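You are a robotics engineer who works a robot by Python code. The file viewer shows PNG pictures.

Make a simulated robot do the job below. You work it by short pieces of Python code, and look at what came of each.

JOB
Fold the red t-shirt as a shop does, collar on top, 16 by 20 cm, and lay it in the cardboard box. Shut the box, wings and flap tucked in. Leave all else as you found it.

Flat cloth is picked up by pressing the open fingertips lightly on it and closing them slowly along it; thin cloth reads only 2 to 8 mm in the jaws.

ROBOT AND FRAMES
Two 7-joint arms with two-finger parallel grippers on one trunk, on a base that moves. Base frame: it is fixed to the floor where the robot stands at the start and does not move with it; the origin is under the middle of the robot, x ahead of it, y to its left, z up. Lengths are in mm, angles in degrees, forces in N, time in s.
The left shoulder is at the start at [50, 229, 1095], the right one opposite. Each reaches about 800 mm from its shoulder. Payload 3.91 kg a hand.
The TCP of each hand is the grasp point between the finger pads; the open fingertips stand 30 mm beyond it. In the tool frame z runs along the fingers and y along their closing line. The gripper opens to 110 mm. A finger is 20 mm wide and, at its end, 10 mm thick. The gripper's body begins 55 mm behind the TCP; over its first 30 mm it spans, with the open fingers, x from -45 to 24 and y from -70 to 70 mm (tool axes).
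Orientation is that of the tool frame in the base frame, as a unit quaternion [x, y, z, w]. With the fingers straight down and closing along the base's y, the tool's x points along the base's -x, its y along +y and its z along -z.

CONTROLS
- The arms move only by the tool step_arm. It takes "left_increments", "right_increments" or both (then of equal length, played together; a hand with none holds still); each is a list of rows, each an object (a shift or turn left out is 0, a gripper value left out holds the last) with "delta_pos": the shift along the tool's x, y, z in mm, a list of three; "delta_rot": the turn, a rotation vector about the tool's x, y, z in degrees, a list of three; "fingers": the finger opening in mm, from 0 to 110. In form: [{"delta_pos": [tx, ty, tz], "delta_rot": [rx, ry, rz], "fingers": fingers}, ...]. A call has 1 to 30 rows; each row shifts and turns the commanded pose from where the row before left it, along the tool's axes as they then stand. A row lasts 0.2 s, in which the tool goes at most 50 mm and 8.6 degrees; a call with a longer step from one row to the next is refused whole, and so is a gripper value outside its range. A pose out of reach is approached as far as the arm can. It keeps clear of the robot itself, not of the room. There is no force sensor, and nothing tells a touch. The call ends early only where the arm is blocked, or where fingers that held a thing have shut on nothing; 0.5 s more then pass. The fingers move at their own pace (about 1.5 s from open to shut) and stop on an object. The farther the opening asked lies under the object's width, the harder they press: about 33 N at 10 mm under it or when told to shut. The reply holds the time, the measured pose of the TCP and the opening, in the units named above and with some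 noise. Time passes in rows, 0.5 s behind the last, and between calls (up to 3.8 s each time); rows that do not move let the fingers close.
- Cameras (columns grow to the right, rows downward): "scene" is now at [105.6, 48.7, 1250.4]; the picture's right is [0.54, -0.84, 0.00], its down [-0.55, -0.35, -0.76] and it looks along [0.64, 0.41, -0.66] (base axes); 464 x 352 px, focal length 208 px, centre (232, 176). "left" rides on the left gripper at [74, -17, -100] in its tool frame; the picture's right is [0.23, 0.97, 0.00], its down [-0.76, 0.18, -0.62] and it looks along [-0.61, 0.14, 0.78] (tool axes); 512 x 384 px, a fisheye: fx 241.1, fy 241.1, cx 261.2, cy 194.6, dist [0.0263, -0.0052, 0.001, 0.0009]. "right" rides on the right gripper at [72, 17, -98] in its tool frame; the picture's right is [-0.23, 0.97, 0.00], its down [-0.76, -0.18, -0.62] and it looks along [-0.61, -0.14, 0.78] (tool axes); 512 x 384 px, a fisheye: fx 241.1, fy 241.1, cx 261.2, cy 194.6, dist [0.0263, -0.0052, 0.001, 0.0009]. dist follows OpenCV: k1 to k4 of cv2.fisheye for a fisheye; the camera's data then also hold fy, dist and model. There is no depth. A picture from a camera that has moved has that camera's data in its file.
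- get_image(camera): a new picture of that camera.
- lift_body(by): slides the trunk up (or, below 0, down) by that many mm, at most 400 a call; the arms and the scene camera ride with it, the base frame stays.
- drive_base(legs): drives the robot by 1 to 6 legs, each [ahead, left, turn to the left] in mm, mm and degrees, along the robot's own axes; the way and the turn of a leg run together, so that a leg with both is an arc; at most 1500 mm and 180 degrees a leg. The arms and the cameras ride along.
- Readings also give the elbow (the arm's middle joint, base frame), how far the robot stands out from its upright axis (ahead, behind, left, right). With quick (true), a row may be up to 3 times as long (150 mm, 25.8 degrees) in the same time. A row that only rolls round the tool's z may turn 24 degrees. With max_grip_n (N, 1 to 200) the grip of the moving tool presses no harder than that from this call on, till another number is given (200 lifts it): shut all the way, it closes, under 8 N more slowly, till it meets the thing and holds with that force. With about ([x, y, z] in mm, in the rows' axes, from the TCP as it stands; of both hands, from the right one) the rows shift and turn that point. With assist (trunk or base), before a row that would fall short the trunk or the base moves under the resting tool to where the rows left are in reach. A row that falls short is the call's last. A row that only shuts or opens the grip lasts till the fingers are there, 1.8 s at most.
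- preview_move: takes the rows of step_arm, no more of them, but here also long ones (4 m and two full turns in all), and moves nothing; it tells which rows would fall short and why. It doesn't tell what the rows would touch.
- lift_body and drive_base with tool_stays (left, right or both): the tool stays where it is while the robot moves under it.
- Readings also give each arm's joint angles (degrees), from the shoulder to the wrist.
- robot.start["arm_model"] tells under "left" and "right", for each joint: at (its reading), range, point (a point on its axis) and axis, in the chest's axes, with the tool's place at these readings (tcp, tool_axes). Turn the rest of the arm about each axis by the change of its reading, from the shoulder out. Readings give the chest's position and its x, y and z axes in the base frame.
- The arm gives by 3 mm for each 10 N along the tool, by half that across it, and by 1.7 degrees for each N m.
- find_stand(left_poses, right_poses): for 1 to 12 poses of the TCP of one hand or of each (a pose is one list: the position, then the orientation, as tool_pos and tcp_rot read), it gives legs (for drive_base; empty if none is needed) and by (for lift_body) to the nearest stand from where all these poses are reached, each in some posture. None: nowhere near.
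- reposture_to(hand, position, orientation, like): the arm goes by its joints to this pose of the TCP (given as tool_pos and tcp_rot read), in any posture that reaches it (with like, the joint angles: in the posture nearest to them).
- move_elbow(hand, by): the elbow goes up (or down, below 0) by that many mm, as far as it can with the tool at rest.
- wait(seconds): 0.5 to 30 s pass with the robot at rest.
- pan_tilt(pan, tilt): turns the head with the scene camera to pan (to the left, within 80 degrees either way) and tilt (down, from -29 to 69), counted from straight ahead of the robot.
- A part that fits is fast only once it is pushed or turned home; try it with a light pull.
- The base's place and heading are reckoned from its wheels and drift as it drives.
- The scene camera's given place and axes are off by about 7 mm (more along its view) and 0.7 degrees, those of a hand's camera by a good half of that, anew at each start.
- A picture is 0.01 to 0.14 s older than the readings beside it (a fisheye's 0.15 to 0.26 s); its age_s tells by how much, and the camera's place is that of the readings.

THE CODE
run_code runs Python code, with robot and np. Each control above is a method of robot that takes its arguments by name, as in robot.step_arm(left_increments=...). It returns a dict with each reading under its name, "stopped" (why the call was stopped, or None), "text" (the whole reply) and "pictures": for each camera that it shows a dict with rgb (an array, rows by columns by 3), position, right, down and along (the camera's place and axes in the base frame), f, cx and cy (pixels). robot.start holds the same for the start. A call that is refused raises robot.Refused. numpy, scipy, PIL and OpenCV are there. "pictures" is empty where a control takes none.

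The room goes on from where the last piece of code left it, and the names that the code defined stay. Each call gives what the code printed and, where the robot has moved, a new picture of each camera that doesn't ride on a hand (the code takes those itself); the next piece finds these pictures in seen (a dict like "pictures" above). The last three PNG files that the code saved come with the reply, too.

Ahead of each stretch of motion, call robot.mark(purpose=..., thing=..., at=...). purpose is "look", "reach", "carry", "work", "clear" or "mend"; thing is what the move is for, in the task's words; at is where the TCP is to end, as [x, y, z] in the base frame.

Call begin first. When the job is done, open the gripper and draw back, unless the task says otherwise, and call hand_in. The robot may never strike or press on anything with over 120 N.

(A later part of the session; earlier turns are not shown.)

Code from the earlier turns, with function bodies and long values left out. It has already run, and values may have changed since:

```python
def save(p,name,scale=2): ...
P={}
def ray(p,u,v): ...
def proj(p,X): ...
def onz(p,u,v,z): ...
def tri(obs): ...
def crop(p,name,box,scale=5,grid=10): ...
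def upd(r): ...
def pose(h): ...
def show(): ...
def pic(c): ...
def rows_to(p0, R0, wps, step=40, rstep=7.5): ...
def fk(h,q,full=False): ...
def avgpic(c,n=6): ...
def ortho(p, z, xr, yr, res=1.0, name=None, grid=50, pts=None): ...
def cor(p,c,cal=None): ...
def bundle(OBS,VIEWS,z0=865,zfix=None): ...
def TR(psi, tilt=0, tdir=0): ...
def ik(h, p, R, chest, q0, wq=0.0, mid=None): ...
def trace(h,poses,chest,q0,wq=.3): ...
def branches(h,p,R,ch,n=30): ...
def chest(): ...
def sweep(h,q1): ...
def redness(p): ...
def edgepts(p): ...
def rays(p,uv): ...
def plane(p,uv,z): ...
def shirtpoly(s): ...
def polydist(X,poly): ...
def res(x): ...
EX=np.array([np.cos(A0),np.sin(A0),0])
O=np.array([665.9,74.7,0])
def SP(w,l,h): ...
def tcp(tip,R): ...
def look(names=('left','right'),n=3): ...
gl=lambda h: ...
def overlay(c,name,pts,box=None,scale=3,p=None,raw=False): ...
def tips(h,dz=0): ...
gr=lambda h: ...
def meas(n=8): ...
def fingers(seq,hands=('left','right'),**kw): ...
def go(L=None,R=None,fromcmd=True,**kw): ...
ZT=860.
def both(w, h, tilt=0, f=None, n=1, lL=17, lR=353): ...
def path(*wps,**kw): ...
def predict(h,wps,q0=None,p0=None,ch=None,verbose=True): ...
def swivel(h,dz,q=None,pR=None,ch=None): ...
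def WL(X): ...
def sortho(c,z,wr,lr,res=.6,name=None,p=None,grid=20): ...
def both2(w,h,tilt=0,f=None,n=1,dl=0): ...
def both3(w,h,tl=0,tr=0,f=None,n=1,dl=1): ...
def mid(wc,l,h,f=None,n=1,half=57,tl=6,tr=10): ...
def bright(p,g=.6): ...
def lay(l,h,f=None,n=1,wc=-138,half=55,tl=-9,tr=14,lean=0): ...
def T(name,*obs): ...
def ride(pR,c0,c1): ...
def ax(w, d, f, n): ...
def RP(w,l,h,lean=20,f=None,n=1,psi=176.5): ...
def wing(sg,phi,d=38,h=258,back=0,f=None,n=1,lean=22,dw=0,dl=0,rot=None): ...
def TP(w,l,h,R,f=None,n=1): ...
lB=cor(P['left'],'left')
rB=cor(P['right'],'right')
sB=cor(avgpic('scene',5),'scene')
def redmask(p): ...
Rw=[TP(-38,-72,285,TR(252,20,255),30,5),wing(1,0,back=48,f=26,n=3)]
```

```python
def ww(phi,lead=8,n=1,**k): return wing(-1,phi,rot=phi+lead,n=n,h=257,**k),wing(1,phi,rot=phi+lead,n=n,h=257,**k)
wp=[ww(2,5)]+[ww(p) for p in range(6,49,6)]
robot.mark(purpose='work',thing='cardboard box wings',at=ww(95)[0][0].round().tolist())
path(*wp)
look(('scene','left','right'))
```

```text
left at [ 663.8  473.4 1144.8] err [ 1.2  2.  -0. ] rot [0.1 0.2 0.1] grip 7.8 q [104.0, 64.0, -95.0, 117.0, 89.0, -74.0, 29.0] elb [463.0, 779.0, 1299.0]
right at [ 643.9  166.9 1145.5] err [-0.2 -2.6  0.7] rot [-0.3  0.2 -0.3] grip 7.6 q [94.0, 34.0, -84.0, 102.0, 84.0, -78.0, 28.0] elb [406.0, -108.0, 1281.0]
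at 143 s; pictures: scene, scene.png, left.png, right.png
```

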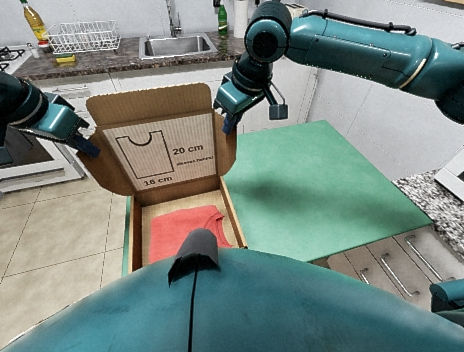

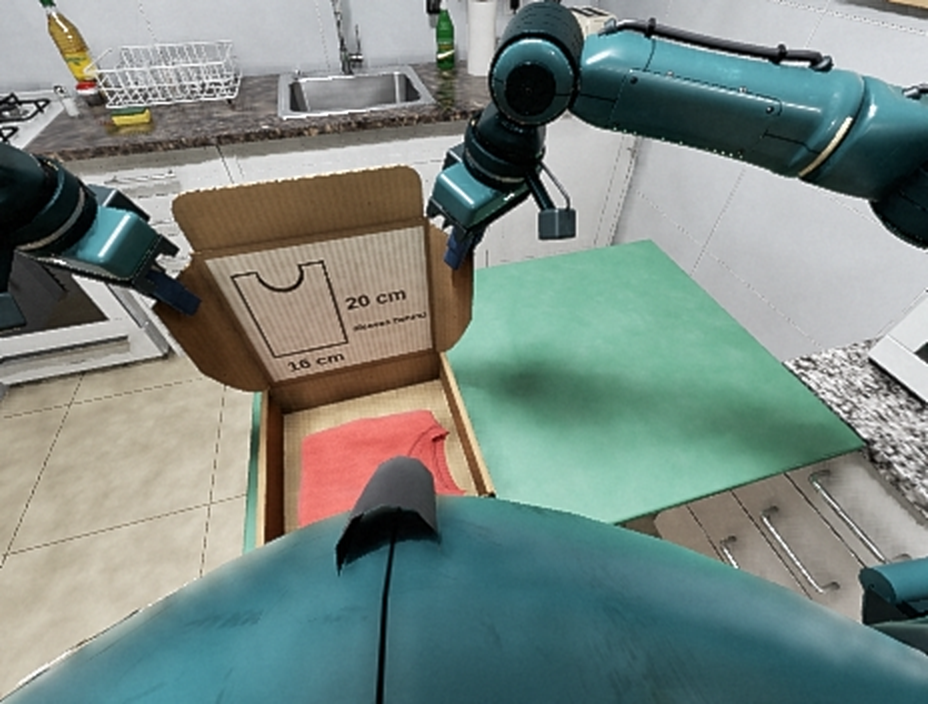

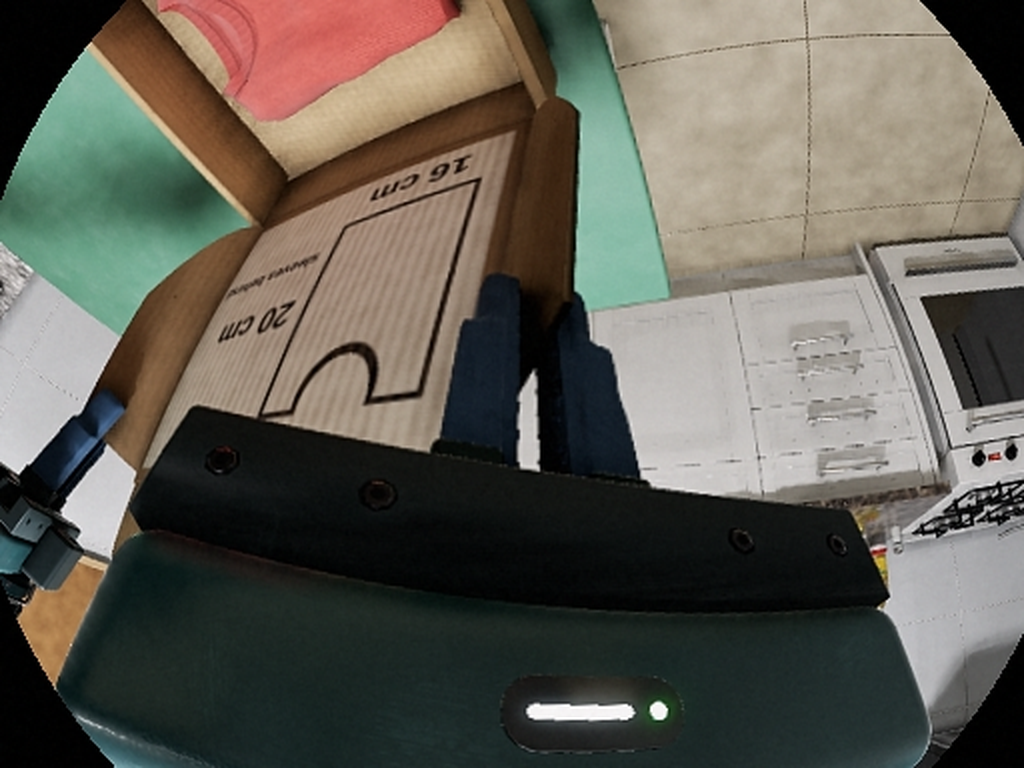

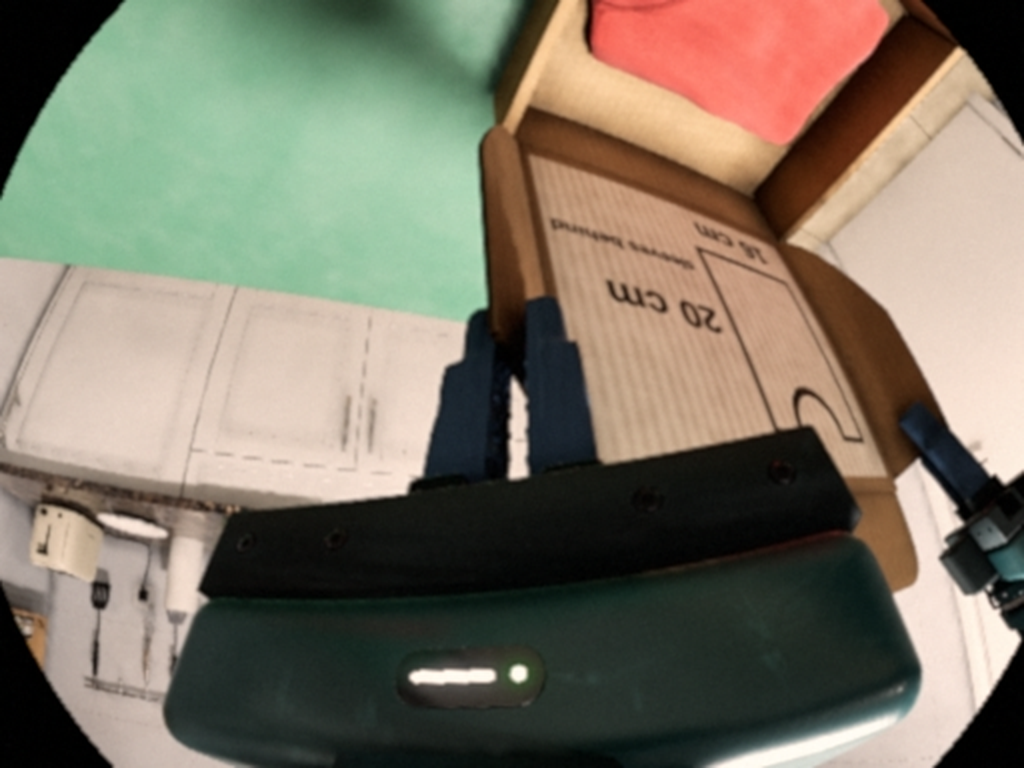

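```python
HC=121.5
wp=[ww(p) for p in range(54,97,6)]
path(*wp,preview=True)
path(*wp)
look(('scene','left','right'))
```

```text
8 rows: every row is in reach
left at [ 650.   437.7 1144.2] err [ 0.8  2.  -0.6] rot [ 0.1 -0.1  0.3] grip 7.6 q [107.0, 48.0, -98.0, 119.0, 80.0, -90.0, 92.0] elb [514.0, 717.0, 1323.0]
right at [ 635.   204.4 1145. ] err [-0.2 -2.1  0.2] rot [ 0.  -0.2 -0.2] grip 7.1 q [98.0, 20.0, -88.0, 101.0, 76.0, -92.0, 86.0] elb [444.0, -48.0, 1302.0]
at 145 s; pictures: scene, scene.png, left.png, right.png
```

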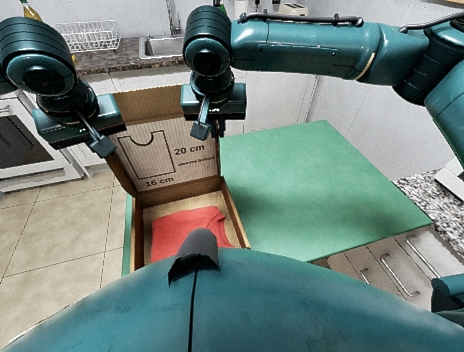

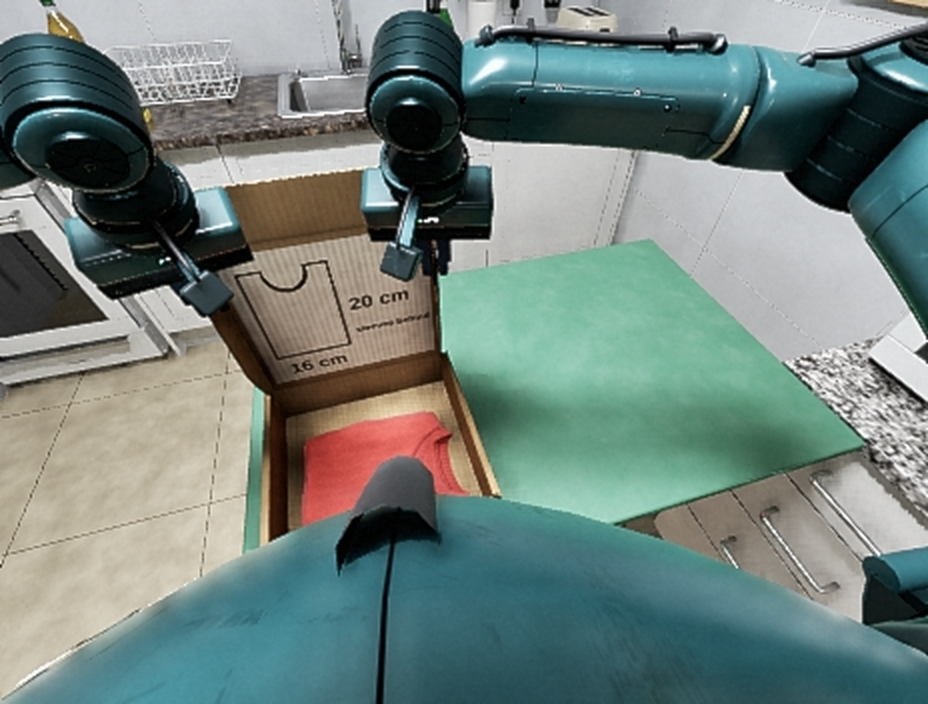

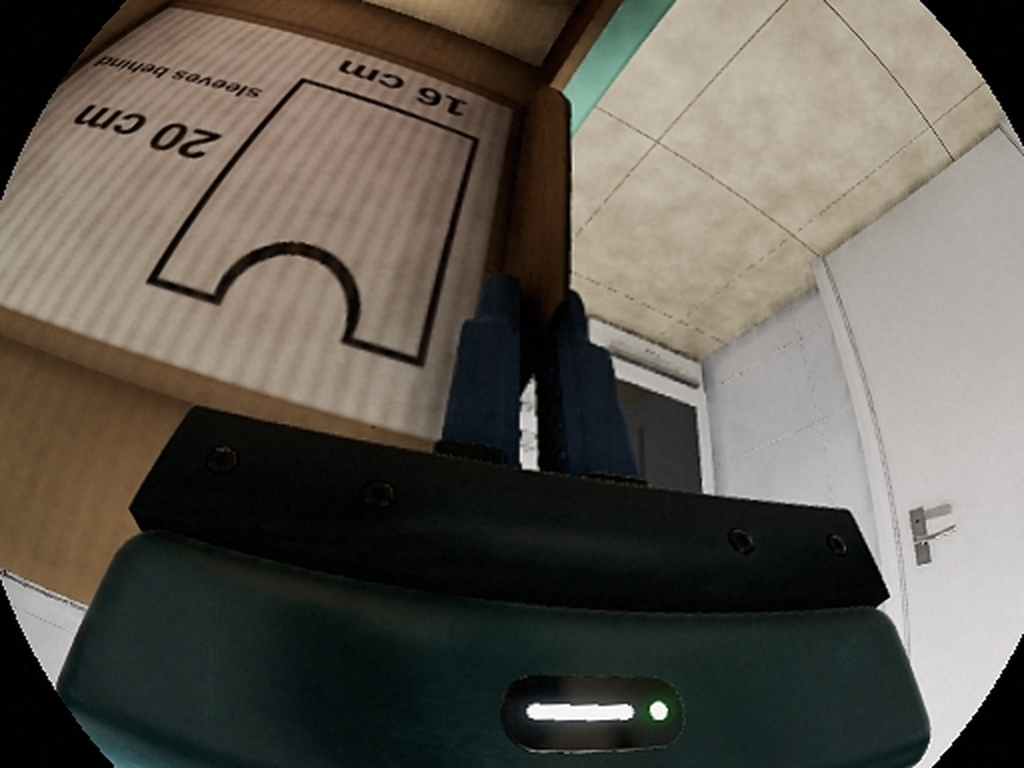

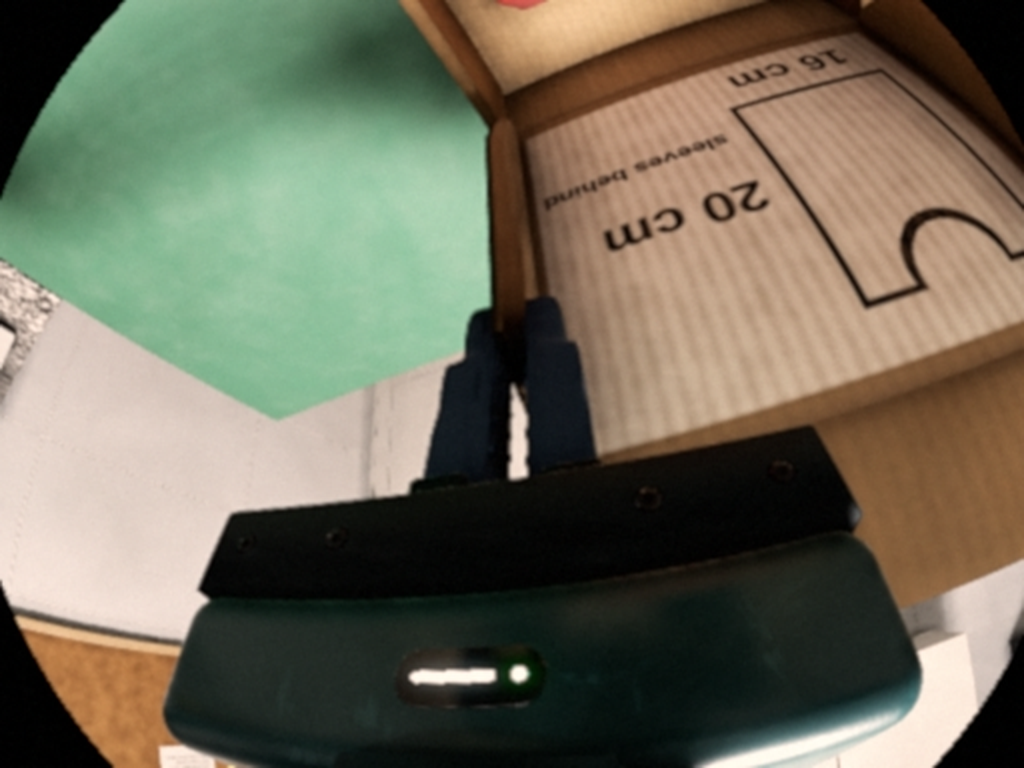

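```python
wp=[ww(93,lead=5,f=22,n=2),ww(90,lead=2,f=46,n=3)]
path(*wp)
look(('scene','left','right'))
```

```text
left at [ 649.7  442.6 1145. ] err [0.6 0.6 0.2] rot [ 0.2 -0.2 -0.3] grip 45.9 q [106.0, 52.0, -97.0, 121.0, 80.0, -86.0, 78.0] elb [502.0, 735.0, 1316.0]
right at [ 633.6  198.6 1145.1] err [-0.7 -1.7  0.3] rot [0.1 0.1 0.2] grip 46.8 q [97.0, 24.0, -87.0, 103.0, 76.0, -88.0, 73.0] elb [435.0, -66.0, 1296.0]
at 146 s; pictures: scene, scene.png, left.png, right.png
```

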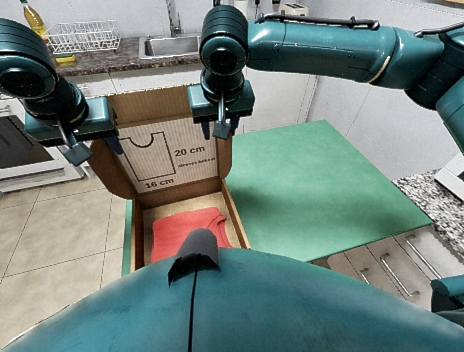

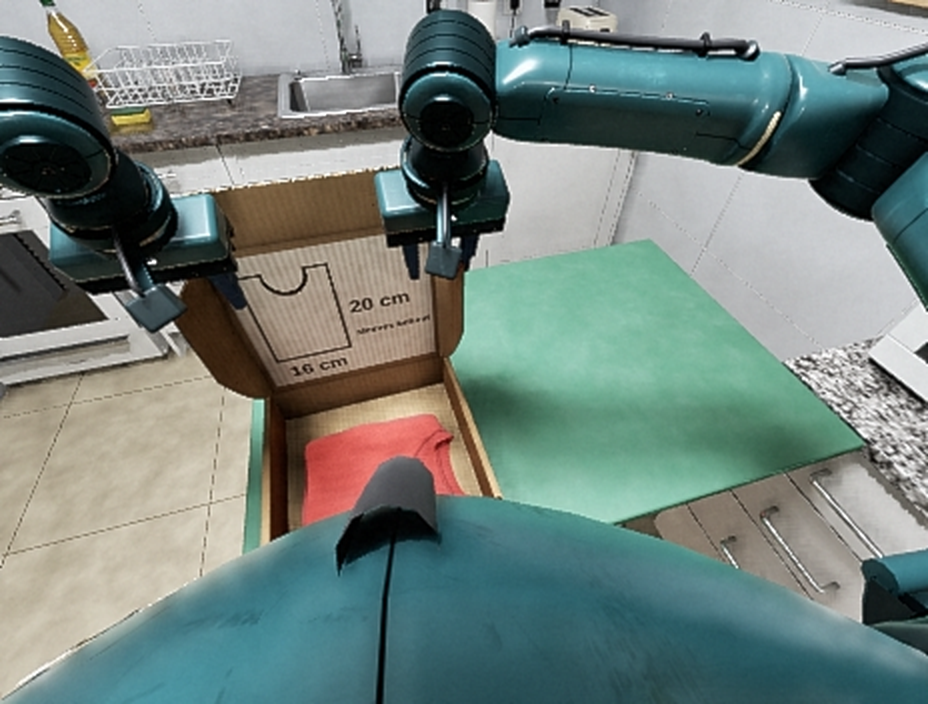

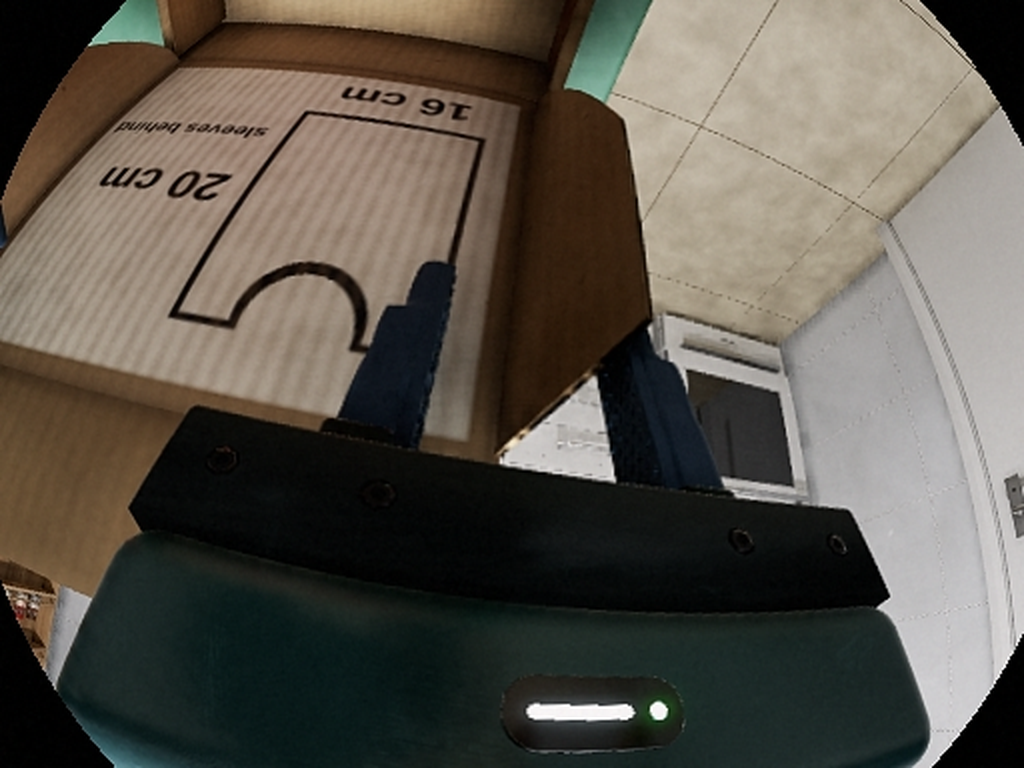

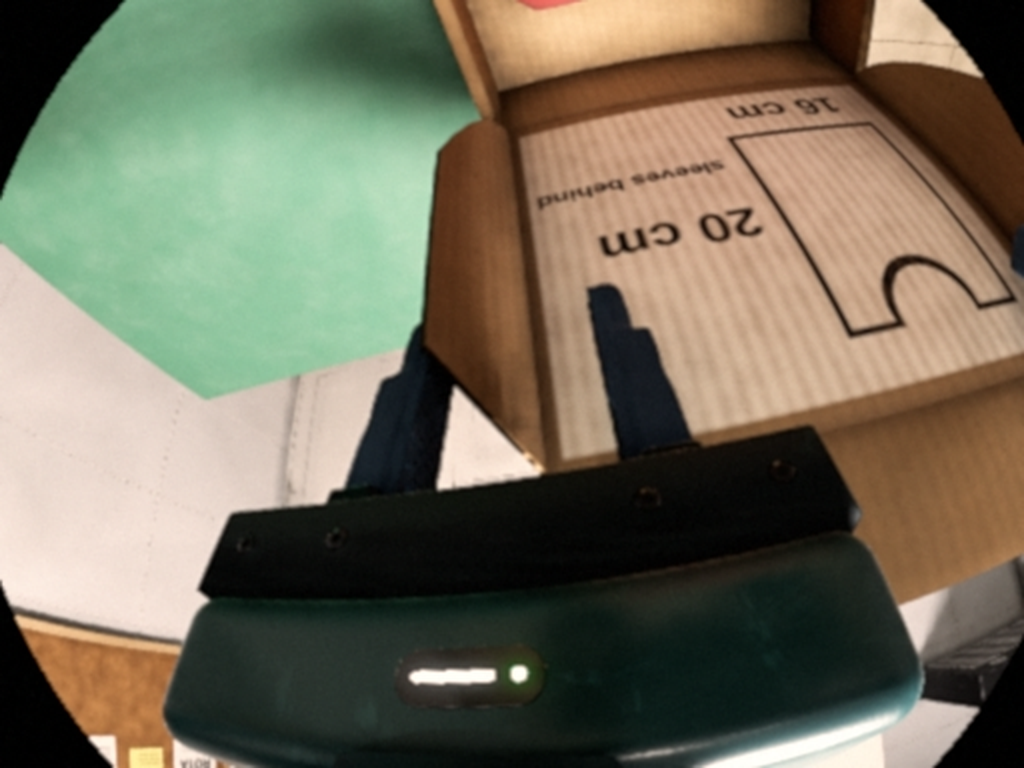

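```python
lC=cor(P['left'],'left');rC=cor(P['right'],'right');sC=cor(P['scene'],'scene');P12=dict(P)
T('A',(lC,242,70),(rC,437,62));T('B',(lC,152,56.5),(rC,365,69));T('C',(lC,85,158),(rC,426,167))
T('cardBL',(lC,261,52),(rC,425,42));T('cardBR',(lC,89,34),(rC,258,69))
T('wingL mid',(lC,312.5,60),(rC,494,39));T('wingR mid',(lC,46,22),(rC,219,76))
def onw(p,u,v,w):
    o,d=ray(p,u,v);t=(w-(o-O)@EX)/(d@EX);X=o+d*t;return np.r_[WL(X),X[2]-ZT].round(1)
print('crease tops',onw(lC,249,229,3),onw(rC,271,236,3))
crop(bright(P['left'],.7),'a.png',(200,20,380,250),4);crop(bright(P['right'],.7),'b.png',(170,30,350,260),4)
```

```text
A w 3 l -342 h 129 [0.1, 0.1]
B w 5 l -244 h 128 [0.3, 0.3]
C w 3 l -245 h 267 [0.5, 0.5]
cardBL w 3 l -358 h 77 [0.1, 0.1]
cardBR w 10 l -125 h 76 [0.2, 0.2]
wingL mid w -46 l -398 h 156 [1.6, 1.6]
wingR mid w -22 l -85 h 113 [5.9, 5.9]
crease tops [   3.  -368.9  295. ] [   3.  -118.1  295.7]
at 146 s; pictures: a.png, b.png
```

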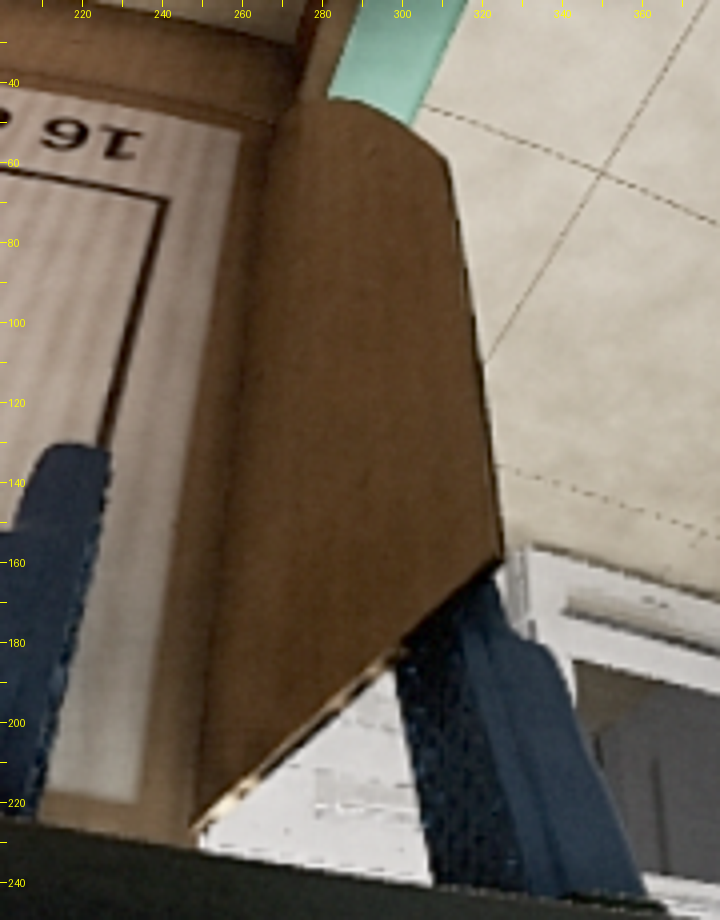

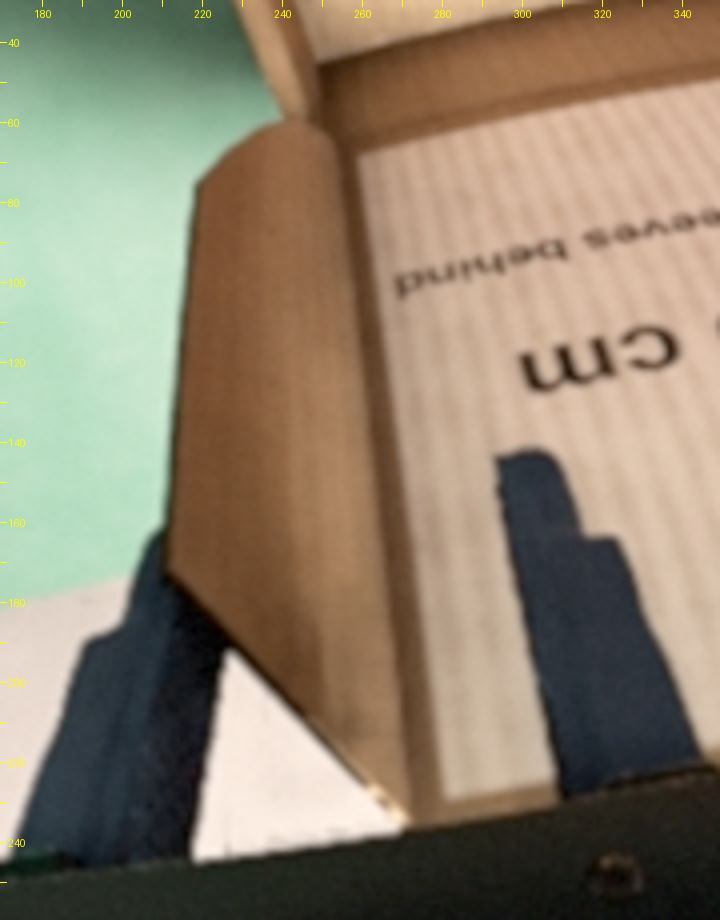

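```python
BW,BL,HC=6.,-243.,122.
def ww(phi,rot,n=1,d=39,**k): return wing(-1,phi,rot=rot,n=n,h=257,d=d,dw=-1.5,**k),wing(1,phi,rot=rot,n=n,h=257,d=d,dw=1.5,**k)
wp=[ww(92,94,f=30,n=2,d=36),ww(98,97,f=14,n=2,d=37)]+[ww(98+32*i/5,97+13*i/5) for i in range(1,6)]
predict('right',[wp[-1][1]]);predict('left',[wp[-1][0]])
path(*wp,preview=True)
```

```text
r [ 642.  226. 1145.] [ 97.  15. -88.  96.  76. -94.  92.] err 0.0 marg 21 elb [ 457.  -20. 1302.]
l [ 651.  412. 1145.] [106.  42. -97. 115.  81. -92. 100.] err 0.0 marg 23 elb [ 530.  688. 1326.]
9 rows: every row is in reach
at 146 s; pictures: scene
```

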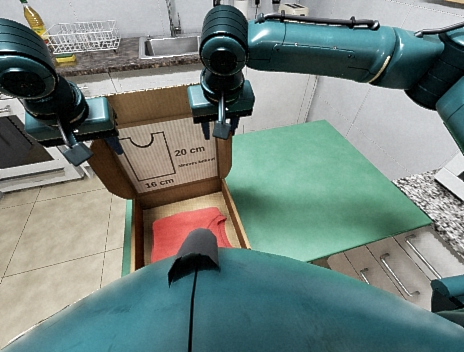

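```python
robot.mark(purpose='work',thing='cardboard box wings',at=wp[-1][0][0].round().tolist())
path(*wp)
look(('scene','left','right'))
```

```text
left at [ 651.3  415.3 1145.2] err [0.8 2.9 0.4] rot [0.4 0.  0.2] grip 14.3 q [107.0, 42.0, -98.0, 115.0, 81.0, -92.0, 100.0] elb [529.0, 689.0, 1329.0]
right at [ 641.4  223.  1144.9] err [-0.8 -3.3  0.1] rot [-0.3  0.   0.1] grip 14.4 q [97.0, 15.0, -88.0, 96.0, 75.0, -95.0, 92.0] elb [457.0, -23.0, 1301.0]
at 149 s; pictures: scene, scene.png, left.png, right.png
```

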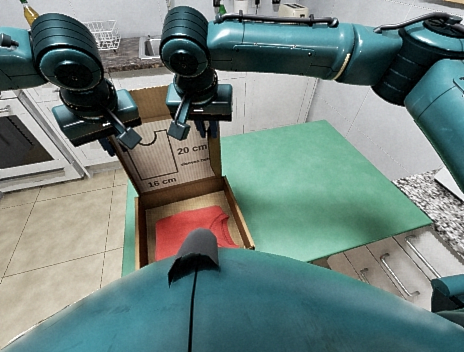

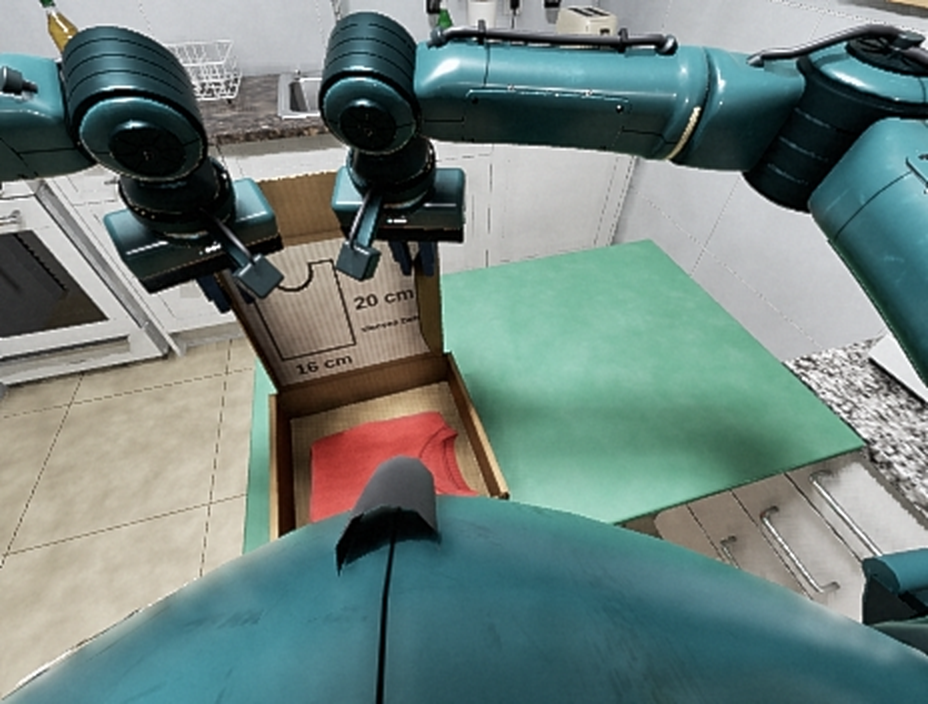

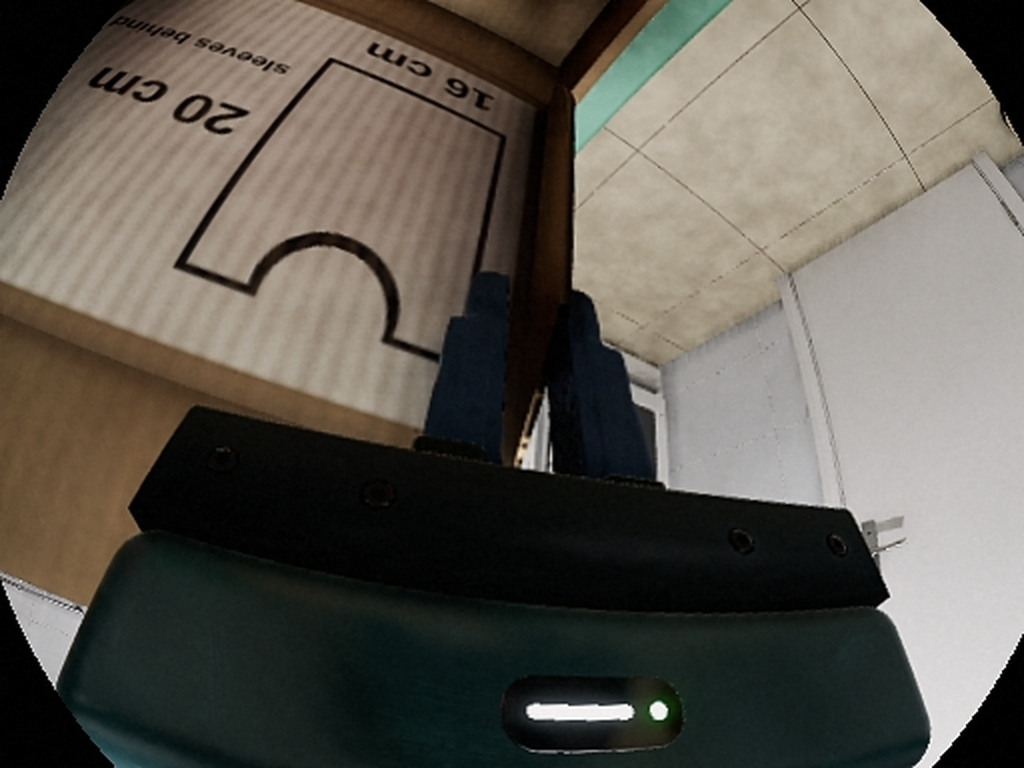

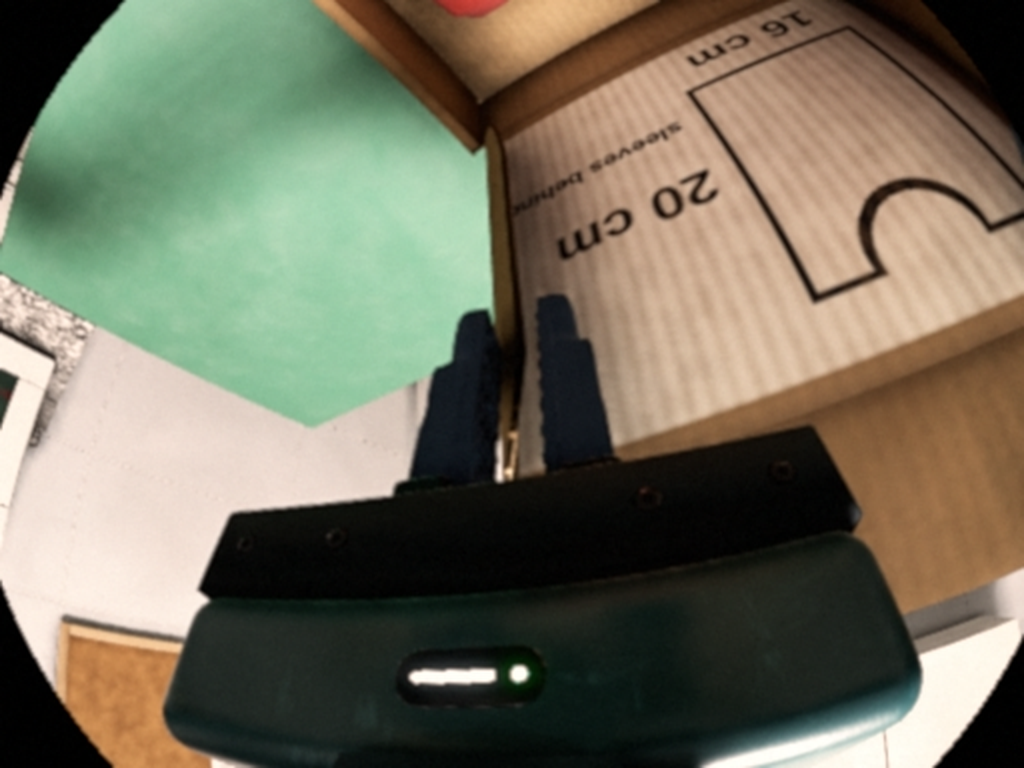

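```python
wp=[ww(112,102,f=22,n=3),ww(92,92,f=46,n=4,d=38)]
path(*wp)
look(('scene','left','right'))
```

```text
left at [ 644.   440.4 1145.2] err [0.5 0.4 0.4] rot [ 0.2  0.1 -0.3] grip 45.6 q [106.0, 52.0, -97.0, 122.0, 80.0, -86.0, 79.0] elb [503.0, 734.0, 1318.0]
right at [ 630.7  198.5 1145.7] err [-1.1 -1.2  0.9] rot [-0.  -0.1  0.2] grip 45.6 q [96.0, 24.0, -87.0, 104.0, 76.0, -88.0, 74.0] elb [434.0, -67.0, 1297.0]
at 150 s; pictures: scene, scene.png, left.png, right.png
```

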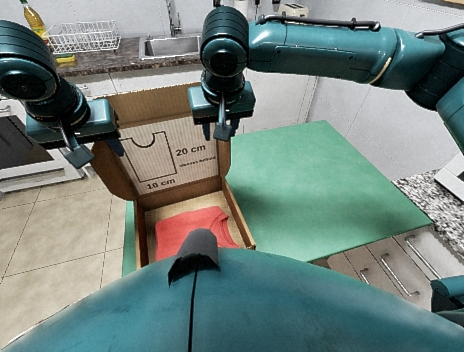

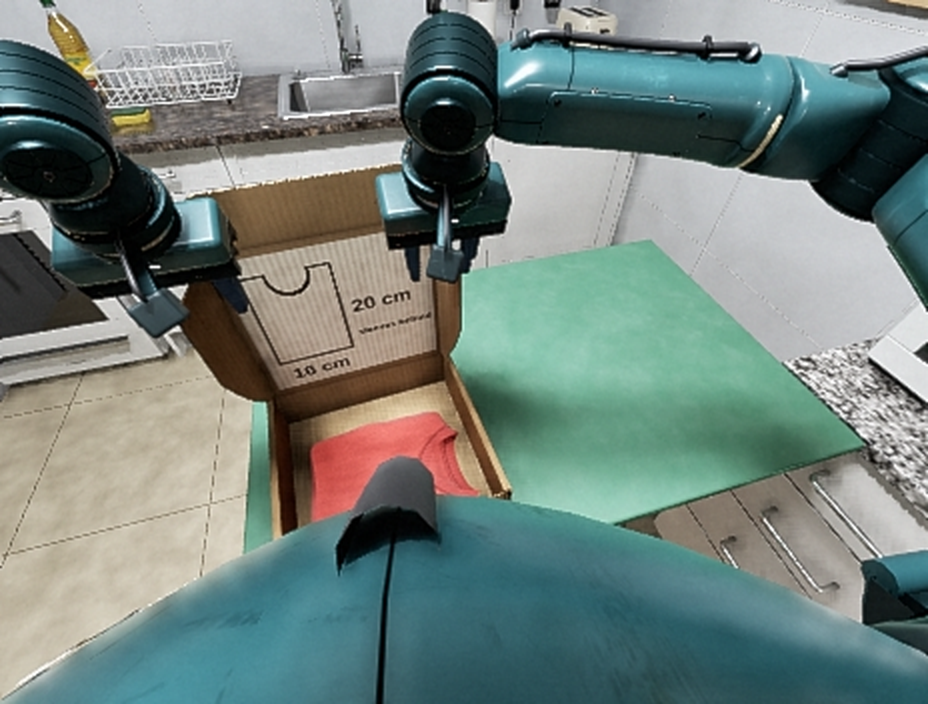

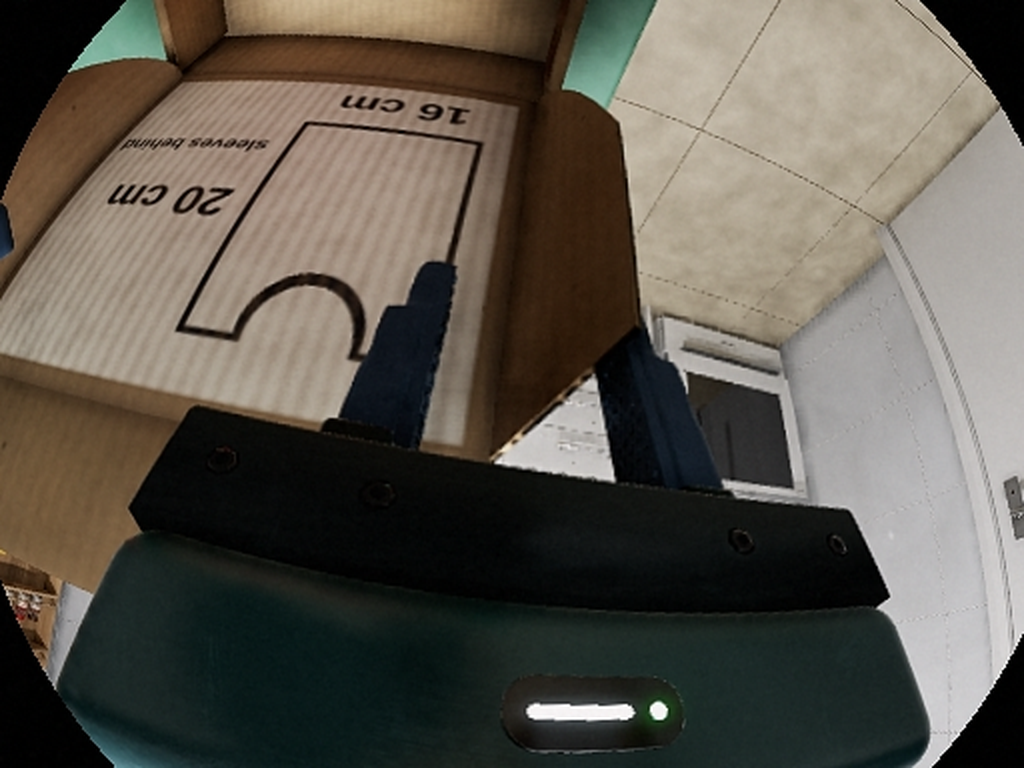

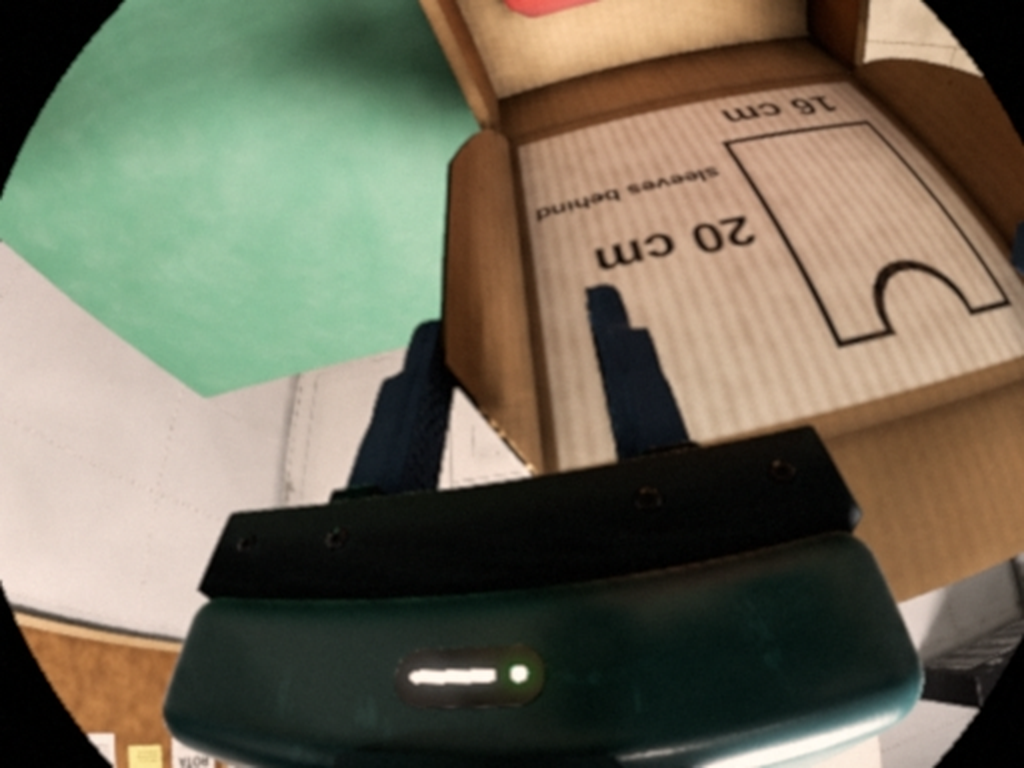

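```python
P13=dict(P)
wp=[ww(88,88,f=66,n=2,d=34)]
path(*wp)
look(('scene','left','right'))
```

```text
left at [ 648.1  443.5 1144.8] err [ 0.5  0.4 -0. ] rot [ 0.2  0.1 -0.1] grip 65.7 q [106.0, 53.0, -96.0, 121.0, 80.0, -84.0, 74.0] elb [499.0, 740.0, 1315.0]
right at [ 634.9  194.9 1146. ] err [-0.7 -1.3  1.2] rot [-0.  -0.1 -0.1] grip 65.7 q [96.0, 25.0, -86.0, 104.0, 76.0, -87.0, 69.0] elb [431.0, -72.0, 1295.0]
at 151 s; pictures: scene, scene.png, left.png, right.png
```

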